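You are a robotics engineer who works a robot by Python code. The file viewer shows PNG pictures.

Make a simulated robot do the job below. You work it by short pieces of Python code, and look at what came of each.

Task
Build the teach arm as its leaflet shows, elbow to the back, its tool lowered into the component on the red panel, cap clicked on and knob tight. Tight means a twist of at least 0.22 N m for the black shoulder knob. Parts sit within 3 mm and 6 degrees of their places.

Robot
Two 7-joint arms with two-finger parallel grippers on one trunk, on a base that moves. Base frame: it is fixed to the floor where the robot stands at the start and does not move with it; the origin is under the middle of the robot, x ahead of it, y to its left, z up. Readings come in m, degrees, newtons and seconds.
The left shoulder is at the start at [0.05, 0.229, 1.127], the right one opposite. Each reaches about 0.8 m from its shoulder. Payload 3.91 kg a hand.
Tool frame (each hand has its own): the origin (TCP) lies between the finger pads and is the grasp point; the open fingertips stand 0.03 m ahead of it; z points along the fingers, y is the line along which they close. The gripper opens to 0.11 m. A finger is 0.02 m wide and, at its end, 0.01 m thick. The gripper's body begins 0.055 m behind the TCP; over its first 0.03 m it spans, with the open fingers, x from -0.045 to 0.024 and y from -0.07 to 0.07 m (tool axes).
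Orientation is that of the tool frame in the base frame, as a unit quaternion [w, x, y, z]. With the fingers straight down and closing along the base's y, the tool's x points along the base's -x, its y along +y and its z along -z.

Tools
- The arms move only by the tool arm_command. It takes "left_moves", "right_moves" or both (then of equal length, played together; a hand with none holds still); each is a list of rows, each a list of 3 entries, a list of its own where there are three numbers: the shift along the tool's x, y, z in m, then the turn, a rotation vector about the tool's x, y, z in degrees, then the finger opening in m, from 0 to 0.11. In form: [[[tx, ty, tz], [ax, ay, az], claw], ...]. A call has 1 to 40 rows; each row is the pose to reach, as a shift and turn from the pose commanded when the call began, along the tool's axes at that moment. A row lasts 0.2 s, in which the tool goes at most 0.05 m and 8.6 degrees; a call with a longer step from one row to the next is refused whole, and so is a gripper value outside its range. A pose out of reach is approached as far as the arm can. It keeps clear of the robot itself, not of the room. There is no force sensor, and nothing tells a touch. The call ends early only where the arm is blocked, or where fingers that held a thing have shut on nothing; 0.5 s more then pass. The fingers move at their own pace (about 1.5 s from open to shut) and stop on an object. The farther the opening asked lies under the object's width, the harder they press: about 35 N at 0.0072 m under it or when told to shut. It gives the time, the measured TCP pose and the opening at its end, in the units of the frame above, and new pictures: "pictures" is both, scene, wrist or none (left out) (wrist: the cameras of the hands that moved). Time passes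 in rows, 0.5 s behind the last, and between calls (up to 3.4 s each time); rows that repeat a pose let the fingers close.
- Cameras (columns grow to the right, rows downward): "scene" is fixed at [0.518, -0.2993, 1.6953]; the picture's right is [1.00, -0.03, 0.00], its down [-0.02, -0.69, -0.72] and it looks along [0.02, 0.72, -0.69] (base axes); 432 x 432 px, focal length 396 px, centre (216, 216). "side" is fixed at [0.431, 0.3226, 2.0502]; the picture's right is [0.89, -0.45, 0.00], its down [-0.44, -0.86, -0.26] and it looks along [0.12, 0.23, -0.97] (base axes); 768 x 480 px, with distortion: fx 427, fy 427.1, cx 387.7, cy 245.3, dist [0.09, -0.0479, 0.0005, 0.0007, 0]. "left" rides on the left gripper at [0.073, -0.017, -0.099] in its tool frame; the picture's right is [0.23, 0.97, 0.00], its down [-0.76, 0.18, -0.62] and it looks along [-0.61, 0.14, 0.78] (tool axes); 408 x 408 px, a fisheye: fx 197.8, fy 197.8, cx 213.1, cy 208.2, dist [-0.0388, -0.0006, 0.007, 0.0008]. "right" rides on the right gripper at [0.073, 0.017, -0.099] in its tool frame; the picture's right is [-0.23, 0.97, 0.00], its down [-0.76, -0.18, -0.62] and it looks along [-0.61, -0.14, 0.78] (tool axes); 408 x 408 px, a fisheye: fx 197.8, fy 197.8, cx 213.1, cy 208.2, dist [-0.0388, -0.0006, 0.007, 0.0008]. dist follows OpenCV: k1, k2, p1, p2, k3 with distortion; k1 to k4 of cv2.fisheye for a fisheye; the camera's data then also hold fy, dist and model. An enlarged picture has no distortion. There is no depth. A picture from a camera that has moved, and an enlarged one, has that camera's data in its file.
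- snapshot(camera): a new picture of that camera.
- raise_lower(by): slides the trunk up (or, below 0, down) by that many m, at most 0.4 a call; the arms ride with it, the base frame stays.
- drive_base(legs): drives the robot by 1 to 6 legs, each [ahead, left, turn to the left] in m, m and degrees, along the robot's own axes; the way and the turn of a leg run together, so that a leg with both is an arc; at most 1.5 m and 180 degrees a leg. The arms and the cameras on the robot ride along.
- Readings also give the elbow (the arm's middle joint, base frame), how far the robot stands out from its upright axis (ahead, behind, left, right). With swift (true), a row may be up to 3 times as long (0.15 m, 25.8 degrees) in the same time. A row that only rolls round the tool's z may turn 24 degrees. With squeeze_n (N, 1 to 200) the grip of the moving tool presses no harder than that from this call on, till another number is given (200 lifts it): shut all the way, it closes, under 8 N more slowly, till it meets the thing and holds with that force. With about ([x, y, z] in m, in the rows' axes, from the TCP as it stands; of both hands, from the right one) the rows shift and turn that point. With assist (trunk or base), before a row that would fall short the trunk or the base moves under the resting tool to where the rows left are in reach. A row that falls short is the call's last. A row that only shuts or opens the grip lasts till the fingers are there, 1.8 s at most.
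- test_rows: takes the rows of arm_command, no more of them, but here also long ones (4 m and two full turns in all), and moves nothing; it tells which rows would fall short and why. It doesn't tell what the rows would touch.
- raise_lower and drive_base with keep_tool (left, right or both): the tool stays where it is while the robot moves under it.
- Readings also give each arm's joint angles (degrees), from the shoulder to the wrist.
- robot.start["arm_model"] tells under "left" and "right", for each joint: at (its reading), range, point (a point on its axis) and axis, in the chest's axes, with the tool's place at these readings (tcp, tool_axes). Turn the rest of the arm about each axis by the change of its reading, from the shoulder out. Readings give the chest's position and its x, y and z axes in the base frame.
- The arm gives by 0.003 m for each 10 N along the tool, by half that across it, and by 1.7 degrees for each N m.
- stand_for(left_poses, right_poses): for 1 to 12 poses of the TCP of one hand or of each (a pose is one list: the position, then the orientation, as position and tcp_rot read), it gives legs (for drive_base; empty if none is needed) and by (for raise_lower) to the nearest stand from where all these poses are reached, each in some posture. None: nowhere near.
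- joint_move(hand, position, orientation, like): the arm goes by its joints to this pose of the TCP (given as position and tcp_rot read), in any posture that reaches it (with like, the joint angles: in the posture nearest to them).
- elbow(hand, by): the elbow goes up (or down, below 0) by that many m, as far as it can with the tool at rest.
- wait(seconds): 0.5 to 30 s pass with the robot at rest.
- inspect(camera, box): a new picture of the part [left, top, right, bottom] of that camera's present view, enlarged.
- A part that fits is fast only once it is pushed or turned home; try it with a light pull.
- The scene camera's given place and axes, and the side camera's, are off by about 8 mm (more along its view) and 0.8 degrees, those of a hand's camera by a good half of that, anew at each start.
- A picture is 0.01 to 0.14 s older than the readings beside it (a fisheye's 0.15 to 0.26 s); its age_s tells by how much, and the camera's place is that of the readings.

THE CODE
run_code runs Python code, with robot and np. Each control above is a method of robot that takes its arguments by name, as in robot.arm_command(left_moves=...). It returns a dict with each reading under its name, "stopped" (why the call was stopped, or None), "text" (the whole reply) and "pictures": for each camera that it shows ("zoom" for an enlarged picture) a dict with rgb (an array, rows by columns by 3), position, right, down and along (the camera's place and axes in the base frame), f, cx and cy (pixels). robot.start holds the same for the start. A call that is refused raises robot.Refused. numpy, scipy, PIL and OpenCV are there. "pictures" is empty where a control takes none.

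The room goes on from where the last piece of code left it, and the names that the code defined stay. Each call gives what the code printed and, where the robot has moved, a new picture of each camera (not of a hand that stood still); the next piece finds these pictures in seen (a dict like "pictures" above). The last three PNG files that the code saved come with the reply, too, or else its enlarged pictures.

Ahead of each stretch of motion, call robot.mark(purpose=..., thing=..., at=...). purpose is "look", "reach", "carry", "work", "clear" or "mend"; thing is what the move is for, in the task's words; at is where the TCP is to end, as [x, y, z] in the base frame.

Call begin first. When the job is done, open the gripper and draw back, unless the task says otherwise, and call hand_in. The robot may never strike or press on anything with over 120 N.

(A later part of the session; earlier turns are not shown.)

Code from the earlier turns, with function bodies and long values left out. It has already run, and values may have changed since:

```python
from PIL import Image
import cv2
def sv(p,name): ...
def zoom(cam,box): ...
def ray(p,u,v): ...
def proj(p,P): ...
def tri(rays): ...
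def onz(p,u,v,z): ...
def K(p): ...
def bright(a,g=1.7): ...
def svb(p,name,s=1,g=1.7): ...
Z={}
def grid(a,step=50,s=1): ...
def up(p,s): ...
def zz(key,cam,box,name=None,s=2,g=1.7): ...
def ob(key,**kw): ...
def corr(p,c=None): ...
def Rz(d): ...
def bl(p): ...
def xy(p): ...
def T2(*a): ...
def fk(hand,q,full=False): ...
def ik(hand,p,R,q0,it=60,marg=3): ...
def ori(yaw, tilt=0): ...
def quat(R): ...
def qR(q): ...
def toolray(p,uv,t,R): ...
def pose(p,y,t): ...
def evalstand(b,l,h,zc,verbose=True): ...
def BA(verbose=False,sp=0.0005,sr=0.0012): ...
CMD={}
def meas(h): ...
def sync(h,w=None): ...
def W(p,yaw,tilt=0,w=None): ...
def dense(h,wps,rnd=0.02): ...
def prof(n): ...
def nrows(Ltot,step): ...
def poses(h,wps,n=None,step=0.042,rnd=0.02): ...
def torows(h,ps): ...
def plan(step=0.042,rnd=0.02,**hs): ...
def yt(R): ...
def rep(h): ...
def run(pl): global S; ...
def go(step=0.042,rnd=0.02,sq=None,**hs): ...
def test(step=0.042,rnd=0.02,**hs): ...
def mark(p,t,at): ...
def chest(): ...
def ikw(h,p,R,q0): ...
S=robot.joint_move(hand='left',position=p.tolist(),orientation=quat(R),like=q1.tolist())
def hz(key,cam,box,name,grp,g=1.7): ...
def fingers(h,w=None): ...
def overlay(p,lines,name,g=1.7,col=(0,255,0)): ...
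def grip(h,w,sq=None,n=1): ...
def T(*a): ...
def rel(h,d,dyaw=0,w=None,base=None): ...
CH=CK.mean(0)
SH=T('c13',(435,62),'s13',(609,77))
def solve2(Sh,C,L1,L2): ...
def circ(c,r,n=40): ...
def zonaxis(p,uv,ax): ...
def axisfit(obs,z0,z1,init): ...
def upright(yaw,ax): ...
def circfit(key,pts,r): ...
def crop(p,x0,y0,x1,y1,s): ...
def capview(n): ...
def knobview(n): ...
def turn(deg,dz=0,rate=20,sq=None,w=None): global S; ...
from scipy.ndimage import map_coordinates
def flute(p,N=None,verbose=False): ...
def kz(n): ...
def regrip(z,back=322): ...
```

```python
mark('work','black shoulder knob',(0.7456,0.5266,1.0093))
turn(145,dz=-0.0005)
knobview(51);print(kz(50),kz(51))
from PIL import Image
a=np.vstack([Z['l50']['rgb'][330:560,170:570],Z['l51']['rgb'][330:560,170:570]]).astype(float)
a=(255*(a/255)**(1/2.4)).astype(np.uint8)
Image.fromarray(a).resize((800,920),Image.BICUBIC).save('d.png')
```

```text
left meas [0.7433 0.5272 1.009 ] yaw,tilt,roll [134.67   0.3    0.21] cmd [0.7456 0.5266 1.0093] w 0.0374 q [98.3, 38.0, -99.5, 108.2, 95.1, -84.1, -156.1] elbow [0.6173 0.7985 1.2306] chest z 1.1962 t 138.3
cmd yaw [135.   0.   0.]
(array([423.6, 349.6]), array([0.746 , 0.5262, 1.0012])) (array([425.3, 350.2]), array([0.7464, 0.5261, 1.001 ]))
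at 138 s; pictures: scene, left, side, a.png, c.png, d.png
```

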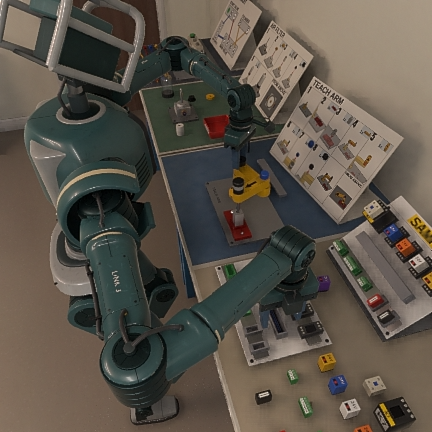

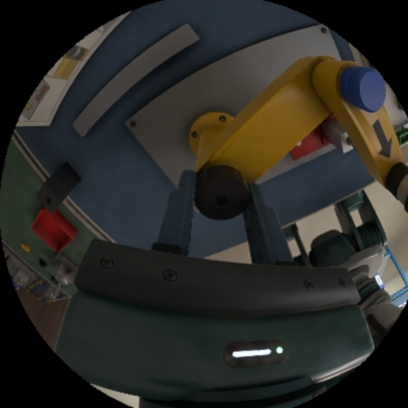

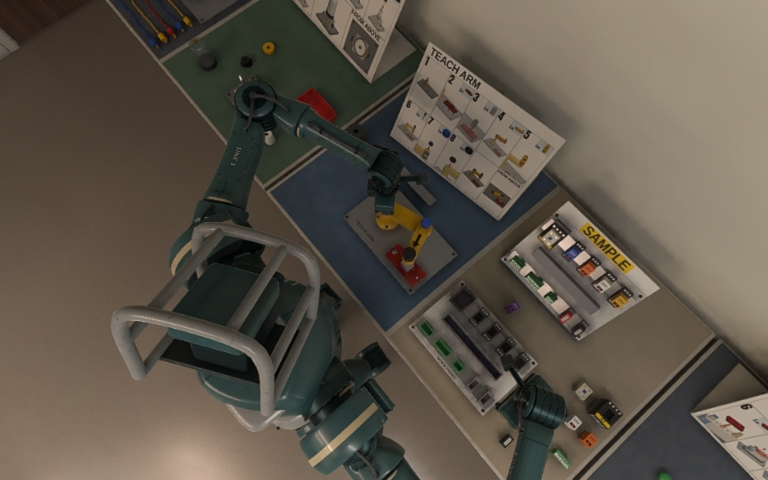

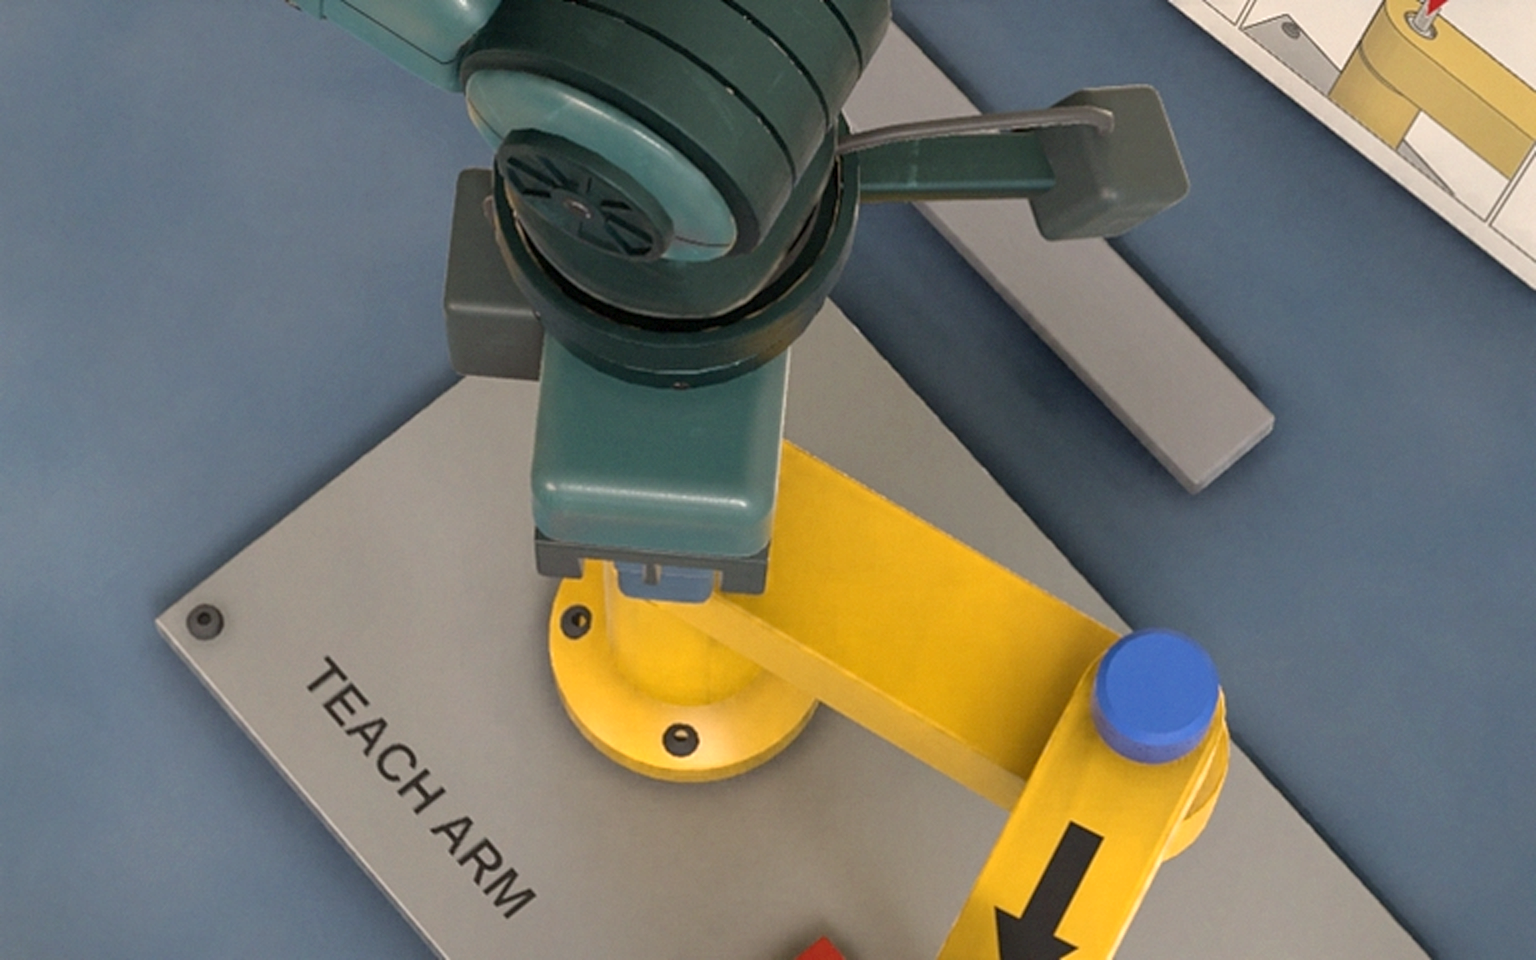

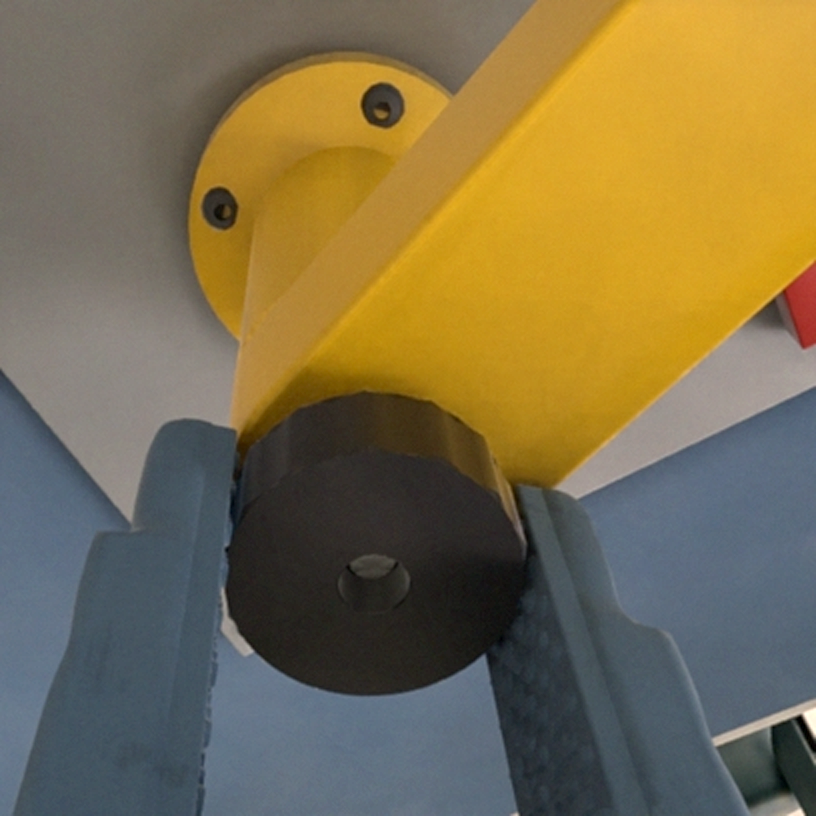

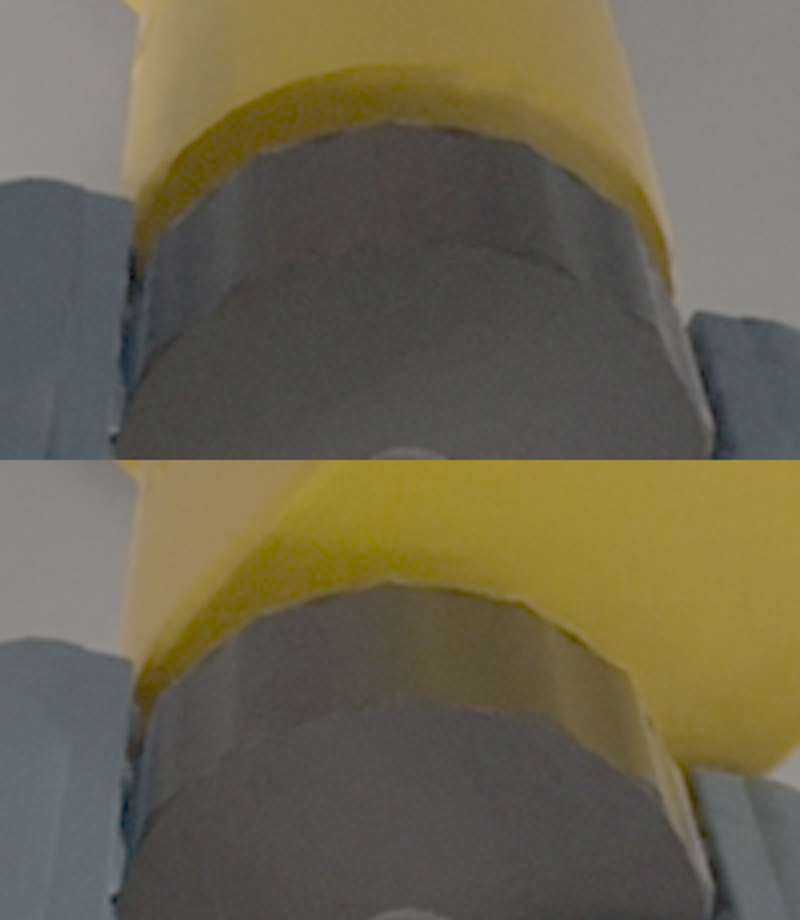

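```python
def regrip2(pb,back=322,sq=24):
    global S
    p0,R,w=CMD['left'];p=xy(pb)
    run({'left':[(p,R,0.049)]})
    run({'left':[(p,R,0.049)]}) if S['left']['opening' if 'opening' in S.get('left',{}) else 'x']<0.044 else None
print([k for k in S.keys()])
```

```text
['stopped', 'text', 'clock', 'left_position', 'left_tcp_rot', 'left_gripper_width', 'left_joint angles', 'left_elbow', 'right_position', 'right_tcp_rot', 'right_gripper_width', 'right_joint angles', 'right_elbow', "left joints allow a turn about the tool's z of", 'trunk travel left (down, up)', 'robot x, y, heading', 'stands out', 'chest position', 'chest axes', 'pictures']
at 138 s; pictures: none, as the robot has not moved
```

```python
def regrip(pb,back=315,sq=24):
    p,R,w=CMD['left'];p=xy(pb)
    run({'left':[(p,R,w),(p,R,0.049)]})
    turn(-back,rate=23.5)
    grip('left',0.029,sq=sq)
mark('work','black shoulder knob',(0.7458,0.5252,1.009))
regrip((0.7458,0.5252,1.0095))
knobview(52);print(kz(52))
turn(115,dz=-0.0004)
knobview(53);print(kz(53))
def cmpf(*ns):
    a=np.vstack([Z['l%d'%n]['rgb'][340:560,170:570] for n in ns]).astype(float)
    a=(255*(a/255)**(1/2.4)).astype(np.uint8)
    Image.fromarray(a).resize((800,440*len(ns)),Image.BICUBIC).save('d.png')
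cmpf(52,53)
svb(Z['c53'],'b.png',1,2.2)
```

```text
left meas [0.7453 0.5258 1.0101] yaw,tilt,roll [134.67  -0.08  -0.14] cmd [0.7458 0.5252 1.0095] w 0.0489 q [98.3, 38.0, -99.5, 108.2, 94.7, -83.9, -156.1] elbow [0.6173 0.7985 1.2306] chest z 1.1961 t 138.9
left meas [0.7449 0.5256 1.0095] yaw,tilt,roll [90.07  0.11  0.23] cmd [0.7458 0.5252 1.0095] w 0.0489 q [108.7, 35.5, -112.2, 108.0, 101.6, -75.2, 157.8] elbow [0.6173 0.7896 1.274 ] chest z 1.1963 t 142.5
cmd yaw [90.  0.  0.]
left meas [0.745  0.5257 1.0096] yaw,tilt,roll [90.16 -0.2  -0.3 ] cmd [0.7458 0.5252 1.0095] w 0.0375 q [108.8, 35.6, -112.2, 108.2, 101.3, -75.0, 158.1] elbow [0.6178 0.7863 1.2727] chest z 1.1963 t 143.2
(array([422.9, 351.2]), array([0.7458, 0.5263, 1.0007]))
left meas [0.747  0.525  1.0101] yaw,tilt,roll [-24.99  -0.09  -0.24] cmd [0.7458 0.5252 1.0091] w 0.0371 q [103.7, 36.8, -106.1, 107.8, 98.4, -79.3, 43.4] elbow [0.6218 0.7949 1.2504] chest z 1.1962 t 145.2
cmd yaw [-25.   0.   0.]
(array([448.6, 345.2]), array([0.7519, 0.5242, 1.0027]))
at 145 s; pictures: scene, left, side, c.png, d.png, b.png
```

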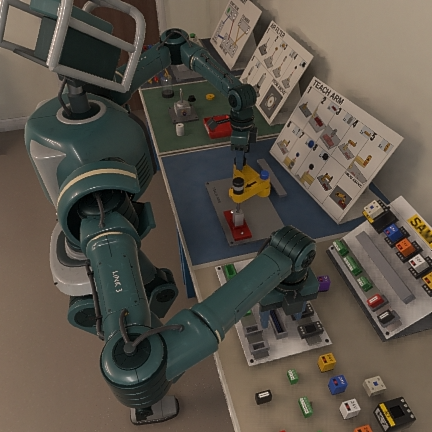

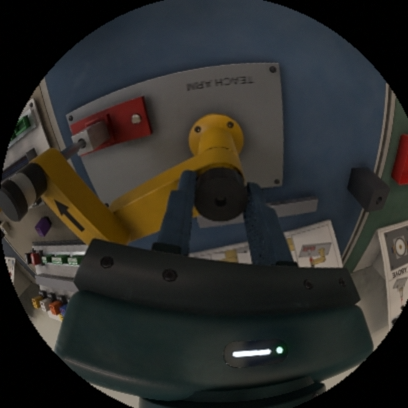

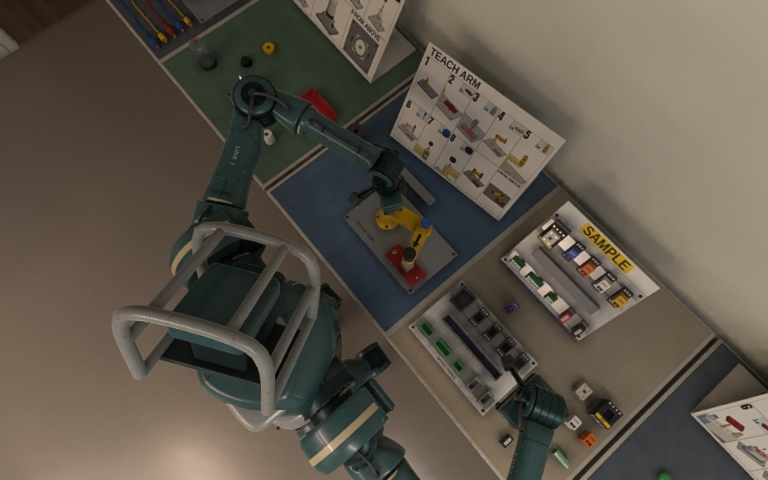

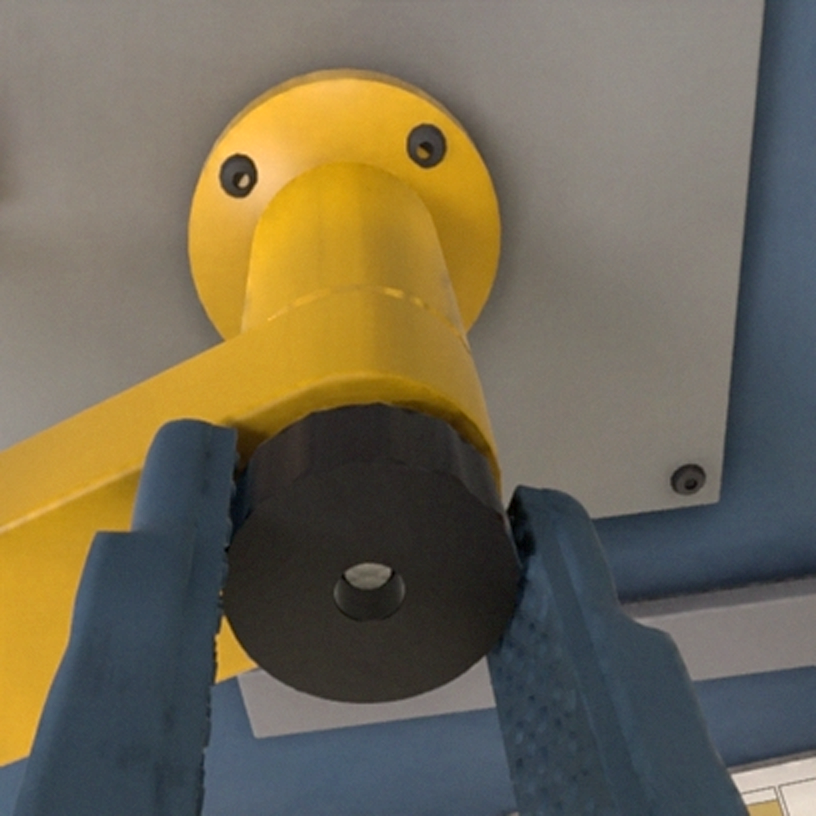

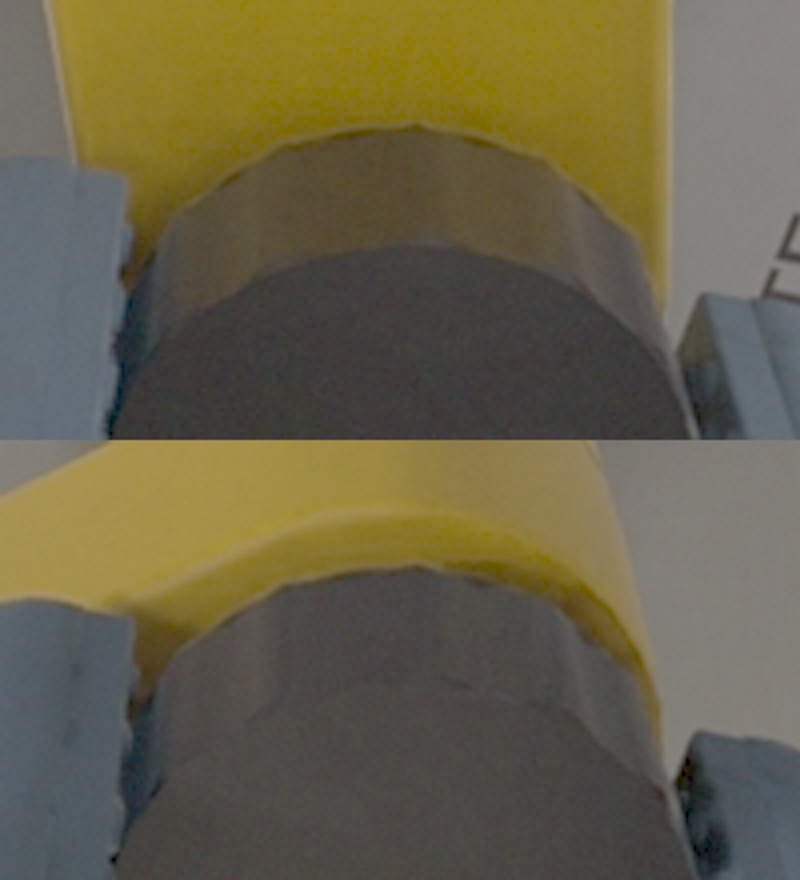

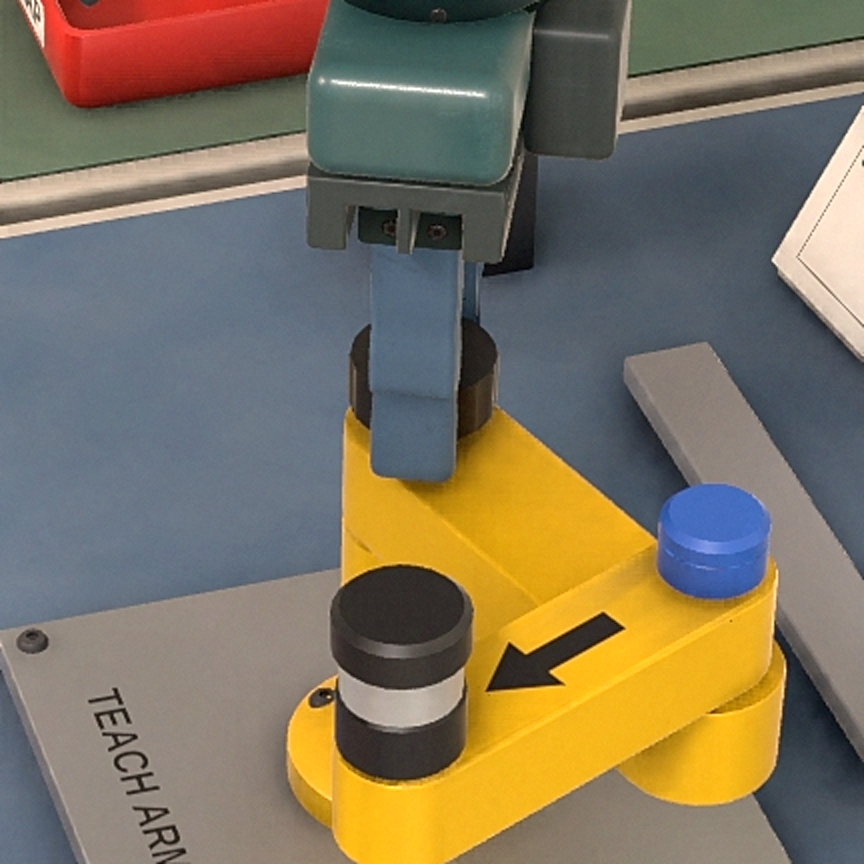

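```python
turn(200,dz=-0.0006)
knobview(54);print(kz(54))
cmpf(53,54)
svb(Z['c54'],'b.png',1,2.2)
```

```text
left meas [0.7445 0.5257 1.01  ] yaw,tilt,roll [135.14   0.14  -0.08] cmd [0.7458 0.5252 1.0085] w 0.0371 q [98.5, 37.7, -99.8, 108.0, 95.0, -83.8, -155.7] elbow [0.6179 0.796  1.2301] chest z 1.1961 t 147.9
cmd yaw [135.   0.   0.]
(array([429.8, 352.3]), array([0.7475, 0.5257, 1.0004]))
at 148 s; pictures: scene, left, side, c.png, d.png, b.png
```

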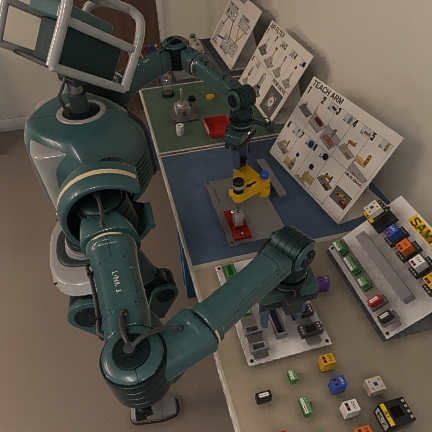

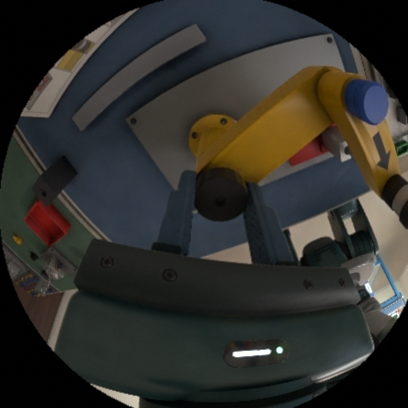

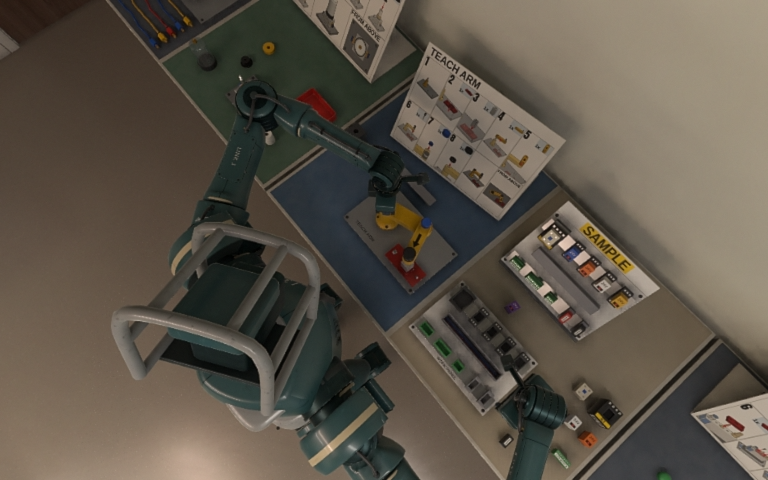

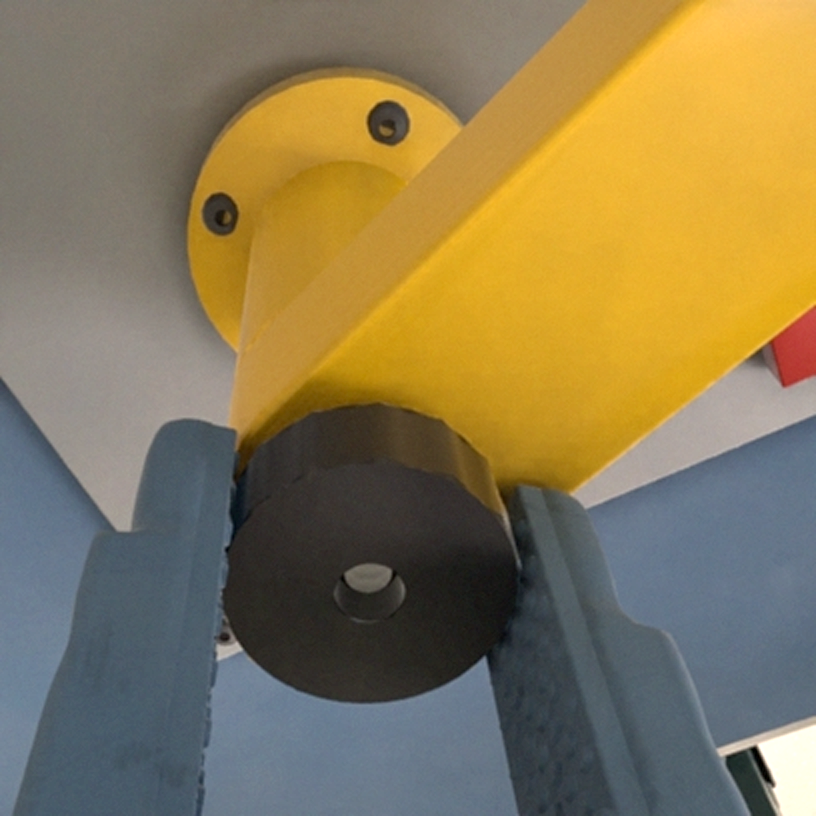

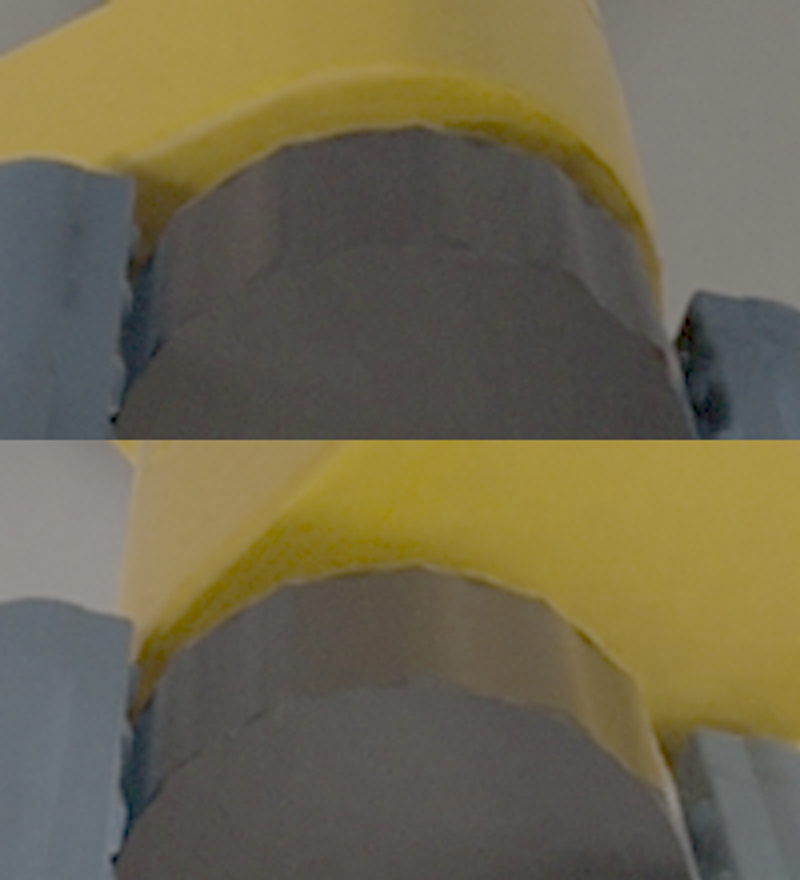

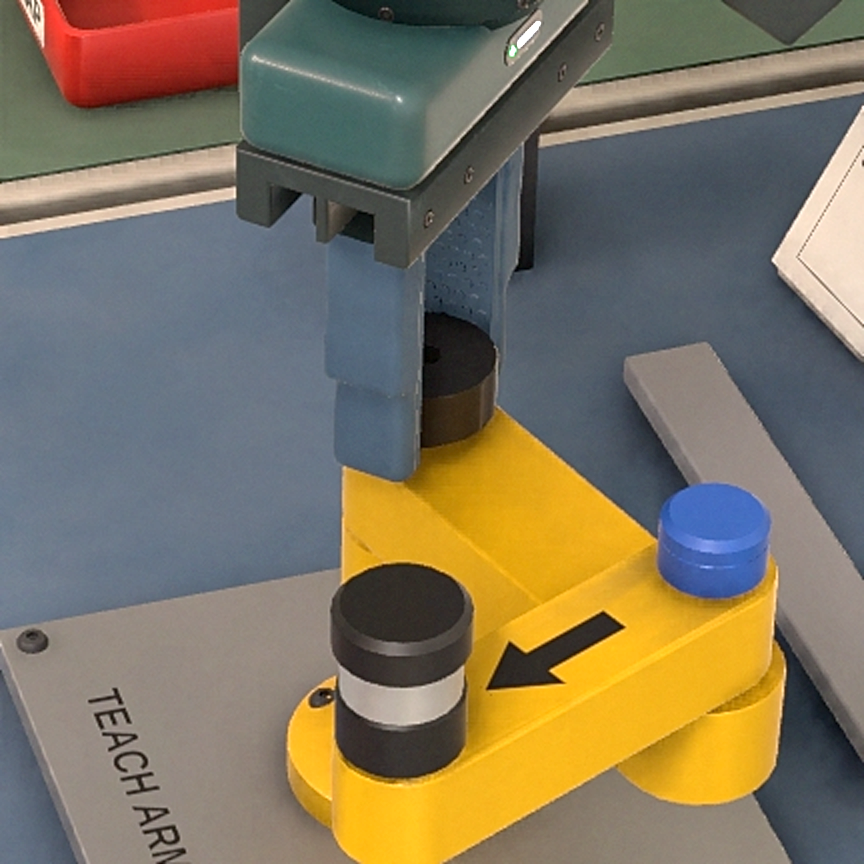

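```python
mark('work','black shoulder knob',(0.7458,0.5254,1.0088))
regrip((0.7458,0.5254,1.0092))
knobview(55);print(kz(55))
turn(115,dz=-0.0004)
knobview(56);print(kz(56))
cmpf(55,56)
svb(Z['c56'],'b.png',1,2.2)
```

```text
left meas [0.7457 0.5256 1.0089] yaw,tilt,roll [135.03   0.14  -0.08] cmd [0.7458 0.5254 1.0092] w 0.049 q [98.5, 37.8, -99.7, 107.8, 95.0, -83.9, -156.1] elbow [0.6216 0.797  1.2289] chest z 1.1961 t 148.5
left meas [0.7455 0.5241 1.0098] yaw,tilt,roll [90.16  0.09  0.07] cmd [0.7458 0.5254 1.0092] w 0.049 q [108.7, 35.2, -112.5, 107.8, 101.4, -74.8, 158.0] elbow [0.6164 0.7868 1.2732] chest z 1.1973 t 152.2
cmd yaw [90.  0.  0.]
left meas [0.7453 0.5244 1.0096] yaw,tilt,roll [90.16  0.11  0.23] cmd [0.7458 0.5254 1.0092] w 0.037 q [108.7, 35.2, -112.5, 107.8, 101.5, -75.0, 158.0] elbow [0.6164 0.7868 1.2732] chest z 1.1974 t 153.1
(array([423.6, 354.1]), array([0.746 , 0.5262, 0.9998]))
left meas [0.7454 0.524  1.0092] yaw,tilt,roll [-25.46  -0.01   0.11] cmd [0.7458 0.5254 1.0088] w 0.037 q [103.4, 36.8, -105.8, 108.0, 97.8, -79.5, 43.5] elbow [0.6226 0.7916 1.2522] chest z 1.1962 t 155.2
cmd yaw [-25.   0.   0.]
(array([449.7, 347.3]), array([0.7522, 0.5241, 1.0021]))
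at 155 s; pictures: scene, left, side, c.png, d.png, b.png
```

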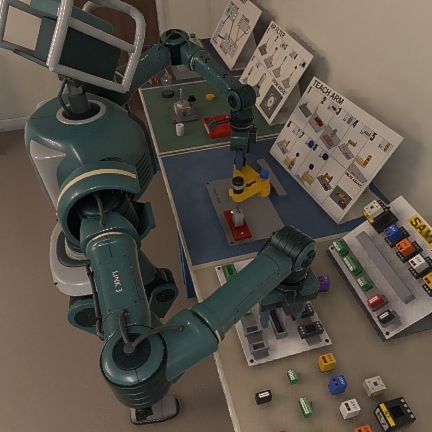

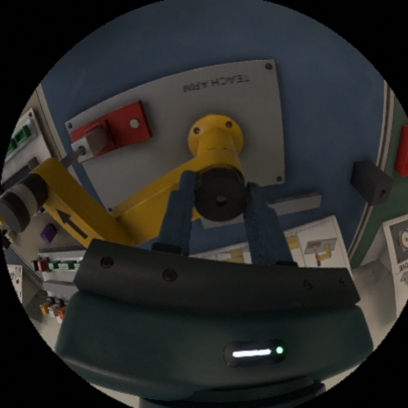

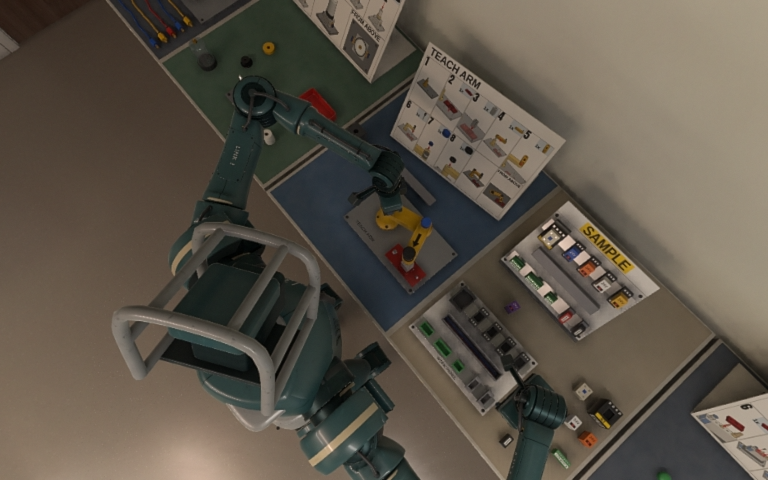

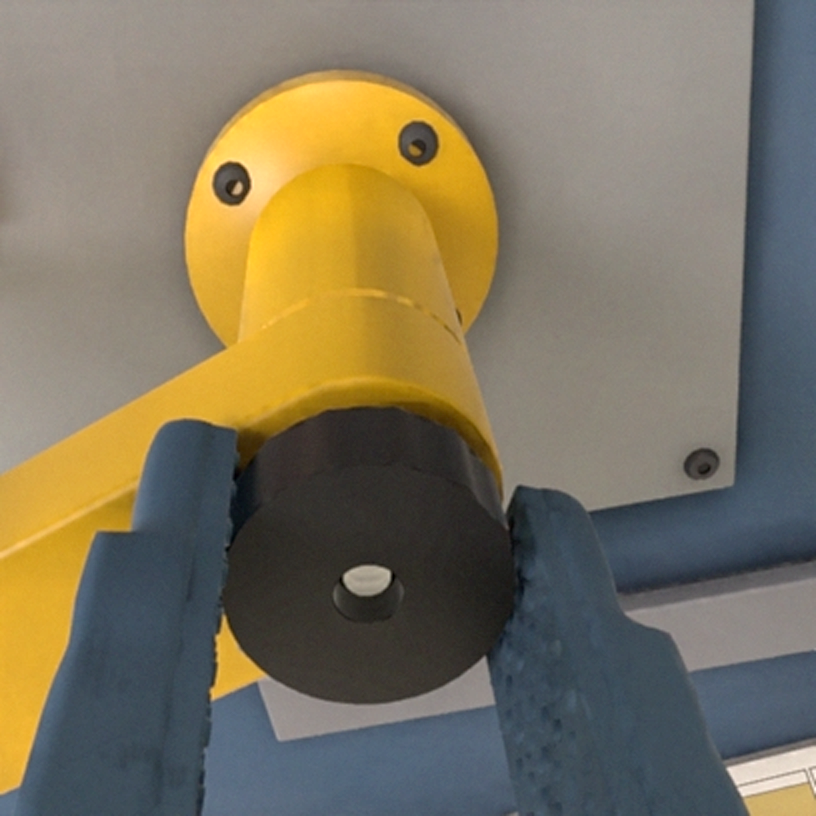

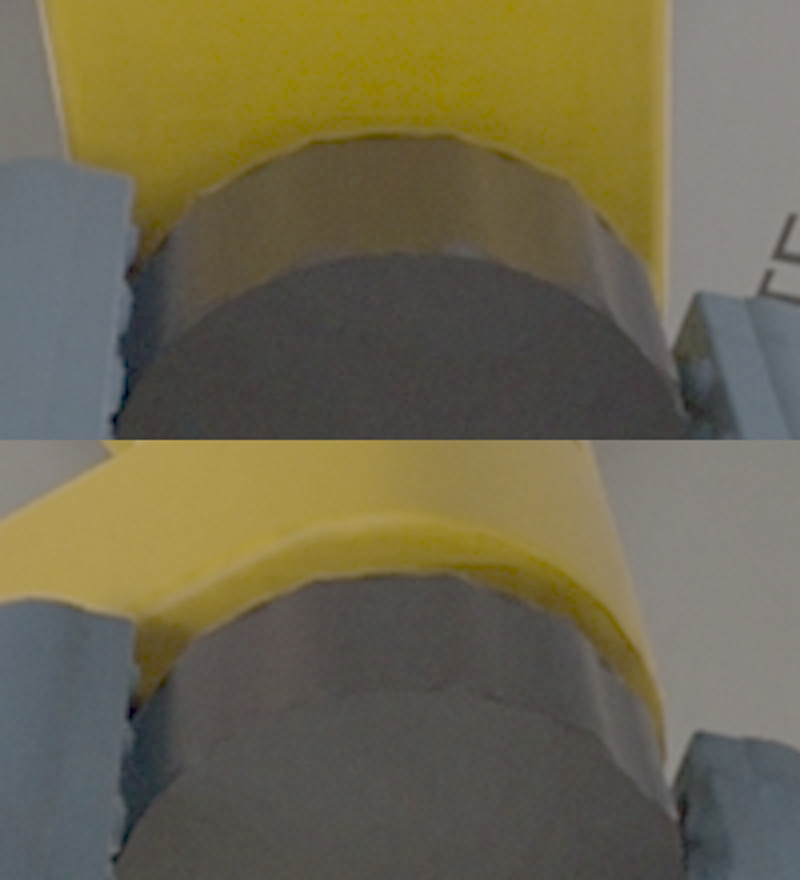

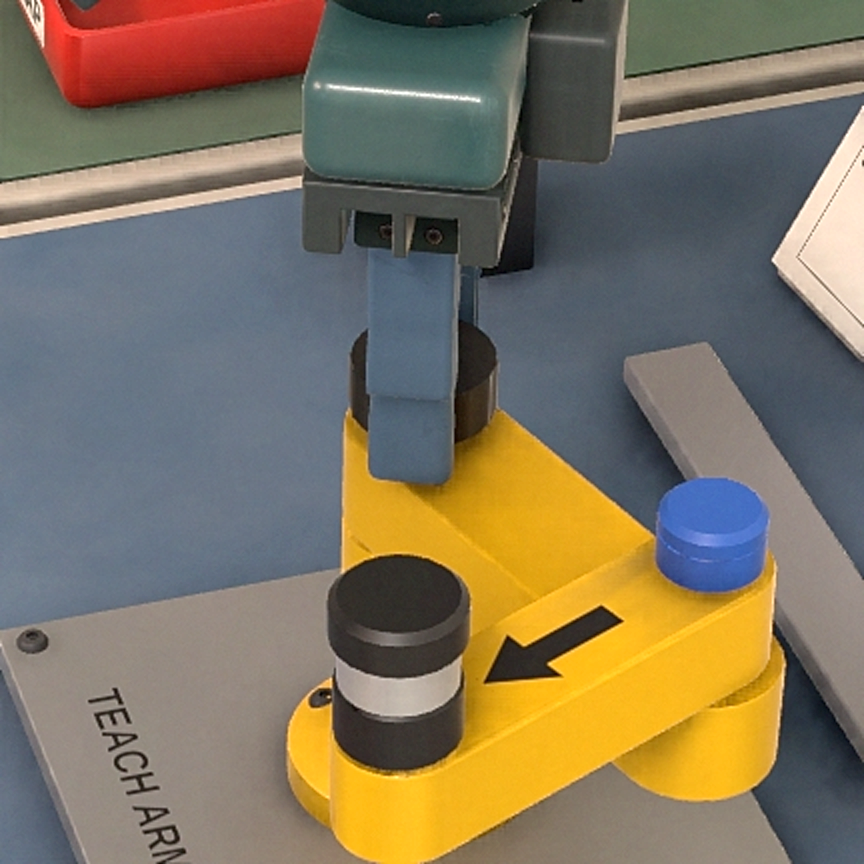

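```python
zz('cc56','scene',[208,168,280,240],'b.png',g=2.0)
zz('ss56','side',[350,205,478,285],'a.png',g=2.0)
zz('cd56','scene',[218,200,262,244],'c.png',g=2.0)
print([k for k in Z.keys()][-60:])
```

```text
['s38', 'sc', 'c38', 'r39', 's39', 'c39', 'r40', 's40', 'c40', 'r41', 's41', 'c41', 's42', 'c42', 'l42', 'c42b', 'c43', 's43', 'l43', 'c44', 's44', 'l44', 'cc', 'c45', 's45', 'l45', 'c46', 's46', 'l46', 'c47', 's47', 'l47', 'c48', 's48', 'l48', 'l49', 'c50', 's50', 'l50', 'c51', 's51', 'l51', 'c52', 's52', 'l52', 'c53', 's53', 'l53', 'c54', 's54', 'l54', 'c55', 's55', 'l55', 'c56', 's56', 'l56', 'cc56', 'ss56', 'cd56']
at 155 s; pictures: b.png, a.png, c.png
```

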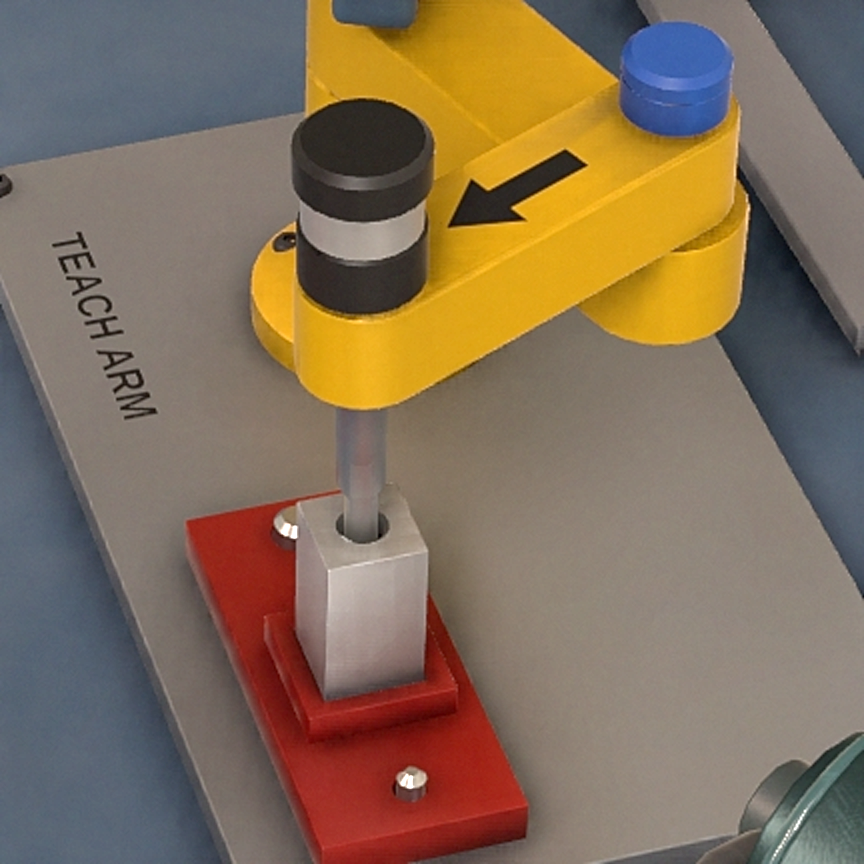

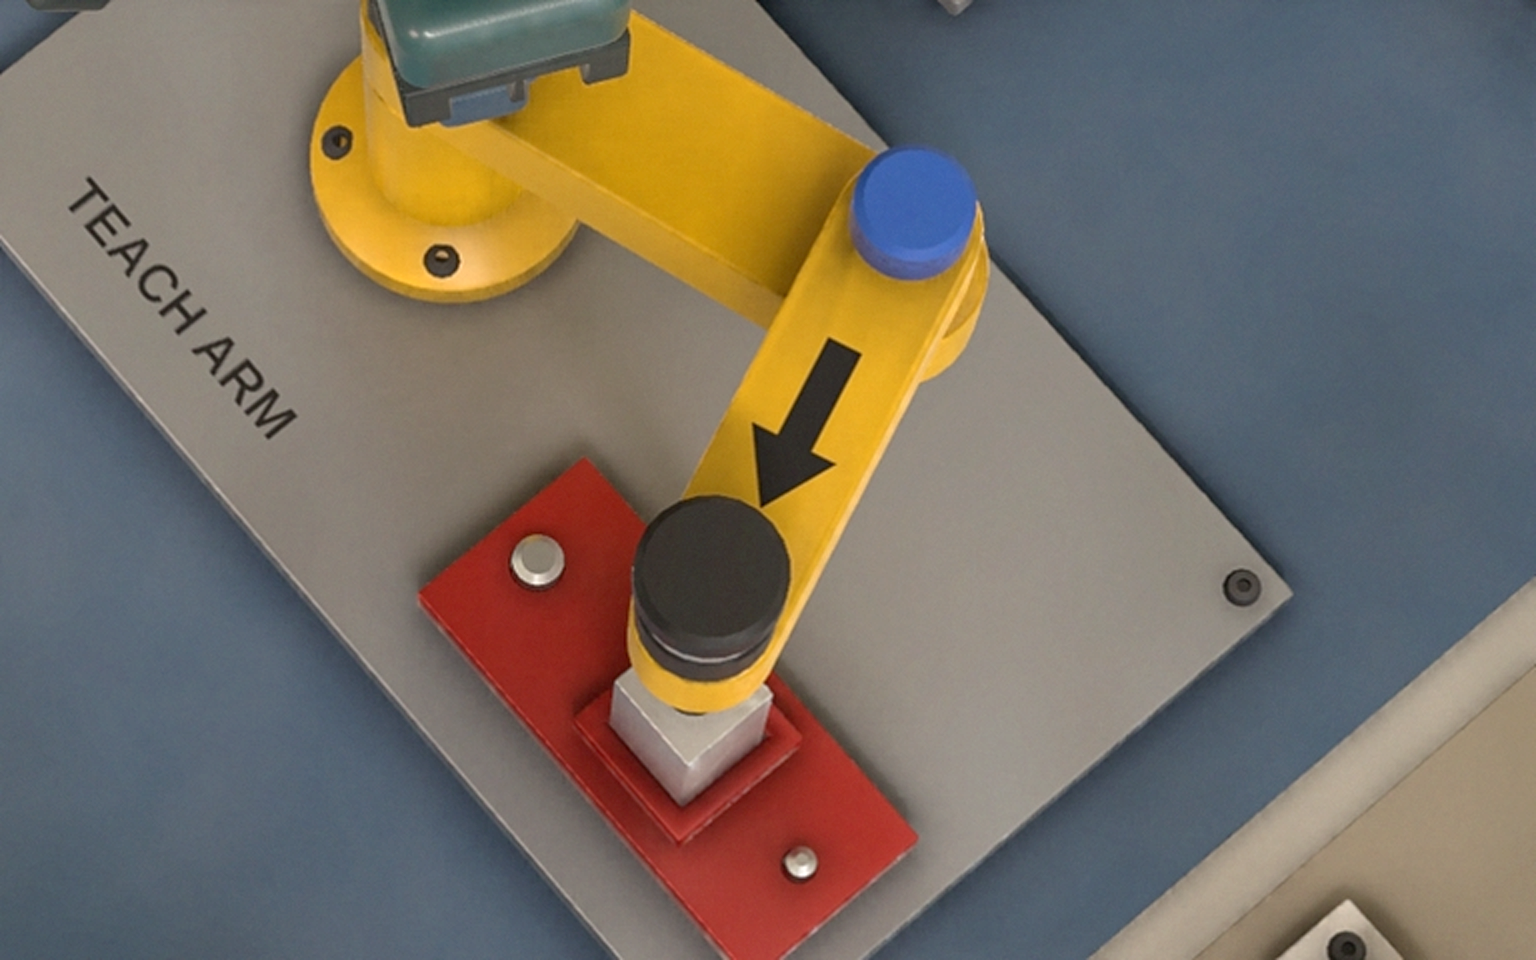

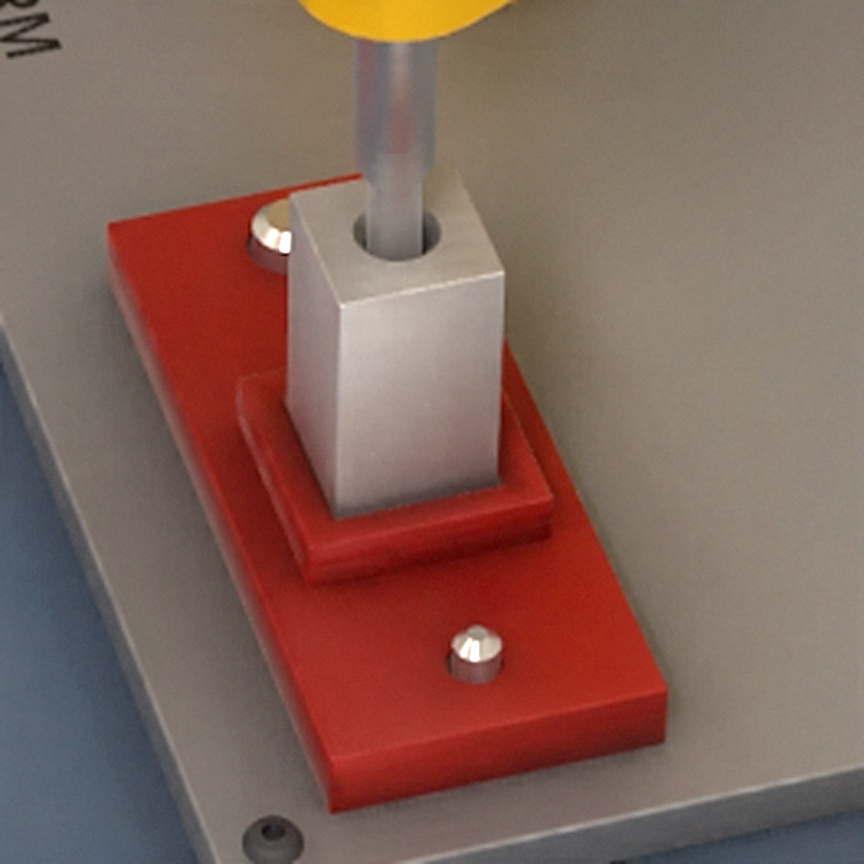

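```python
cap=T('cc56',(678,52),'ss56',(916,200))
tool=T('cc56',(363,139),'ss56',(713,565))
print('component top corners')
c1=T('cd56',(342,305),'ss56',(686,763))
c2=T('cd56',(504,271),'ss56',(773,697))
c3=T('cd56',(290,196),'ss56',(615,681))
print((c2+c3)/2, CH)
print('hole',zonaxis(Z['cd56'],(397,233),CH))
print('nest corners')
n1=T('cd56',(311,546),'ss56',(679,839))
n2=T('cd56',(553,496),'ss56',(802,741))
n3=T('cd56',(238,379),'ss56',(576,720))
print((n2+n3)/2)
print('pins')
T('cd56',(477,634),'ss56',(801,860));T('cd56',(287,214),'ss56',(538,557))
```

```text
[0.7819 0.4166 1.0235] [0.03 0.03]
[0.6932 0.3809 1.0448] [0.28 0.28]
component top corners
[0.6829 0.3692 0.9252] [0.19 0.19]
[0.7073 0.3679 0.9268] [0.09 0.09]
[0.6828 0.3938 0.9251] [0.07 0.07]
[0.695  0.3809 0.926 ] [0.6948 0.3803 0.9259]
hole [0.695  0.3802 0.9266]
nest corners
[0.6768 0.3622 0.8839] [0. 0.]
[0.7138 0.3612 0.885 ] [0.33 0.33]
[0.6766 0.3989 0.8844] [0.15 0.15]
[0.6952 0.38   0.8847]
pins
[0.6956 0.3406 0.8811] [0.08 0.08]
[0.6954 0.4349 0.8816] [0.29 0.29]
at 155 s; pictures: none, as the robot has not moved
```

```python
turn(65,dz=-0.0002,rate=12)
knobview(57)
cmpf(56,57)
zz('cc57','scene',[208,168,280,240],'b.png',g=2.0)
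zz('ss57','side',[350,205,478,285],'a.png',g=2.0)
def shift(k1,k2,box):
    x0,y0,x1,y1=box
    a=Z[k1]['rgb'].astype(np.float32);b=Z[k2]['rgb'].astype(np.float32)
    m=20
    r=cv2.matchTemplate(b[max(y0-m,0):y1+m,x0-m:x1+m],a[y0:y1,x0:x1],cv2.TM_CCOEFF_NORMED)
    j,i=np.unravel_index(r.argmax(),r.shape)
    def sub(l,c,rr): return 0.5*(l-rr)/(l-2*c+rr)
    return np.round([i-m+sub(r[j,i-1],r[j,i],r[j,i+1]),j-(y0-max(y0-m,0))+sub(r[j-1,i],r[j,i],r[j+1,i])],1)
def drift(a,b):
    print('scene cap',shift('cc%d'%a,'cc%d'%b,(612,20,742,140)),'tool',shift('cc%d'%a,'cc%d'%b,(285,92,440,225)),'comp',shift('cc%d'%a,'cc%d'%b,(290,535,435,610)),'panel',shift('cc%d'%a,'cc%d'%b,(440,760,540,840)),'text',shift('cc%d'%a,'cc%d'%b,(45,225,165,430)))
    print('side cap',shift('ss%d'%a,'ss%d'%b,(845,140,982,285)),'tool',shift('ss%d'%a,'ss%d'%b,(630,490,795,650)),'comp',shift('ss%d'%a,'ss%d'%b,(650,725,730,775)),'text',shift('ss%d'%a,'ss%d'%b,(60,170,300,445)))
drift(56,57)
```

```text
left meas [0.7452 0.5261 1.0094] yaw,tilt,roll [-89.93  -0.02  -0.16] cmd [0.7458 0.5254 1.0086] w 0.0368 q [102.2, 37.2, -104.3, 107.8, 97.5, -80.6, -21.4] elbow [0.6226 0.7942 1.2472] chest z 1.1961 t 157.5
cmd yaw [-90.   0.   0.]
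scene cap [-0.3 -0.5] tool [-0.5 -1.1] comp [0. 0.] panel [-0. -0.] text [-0.  0.]
side cap [-0.4 -0.4] tool [-0.8 -0.5] comp [-0.  0.] text [-0. -0.]
at 157 s; pictures: scene, left, side, d.png, b.png, a.png
```

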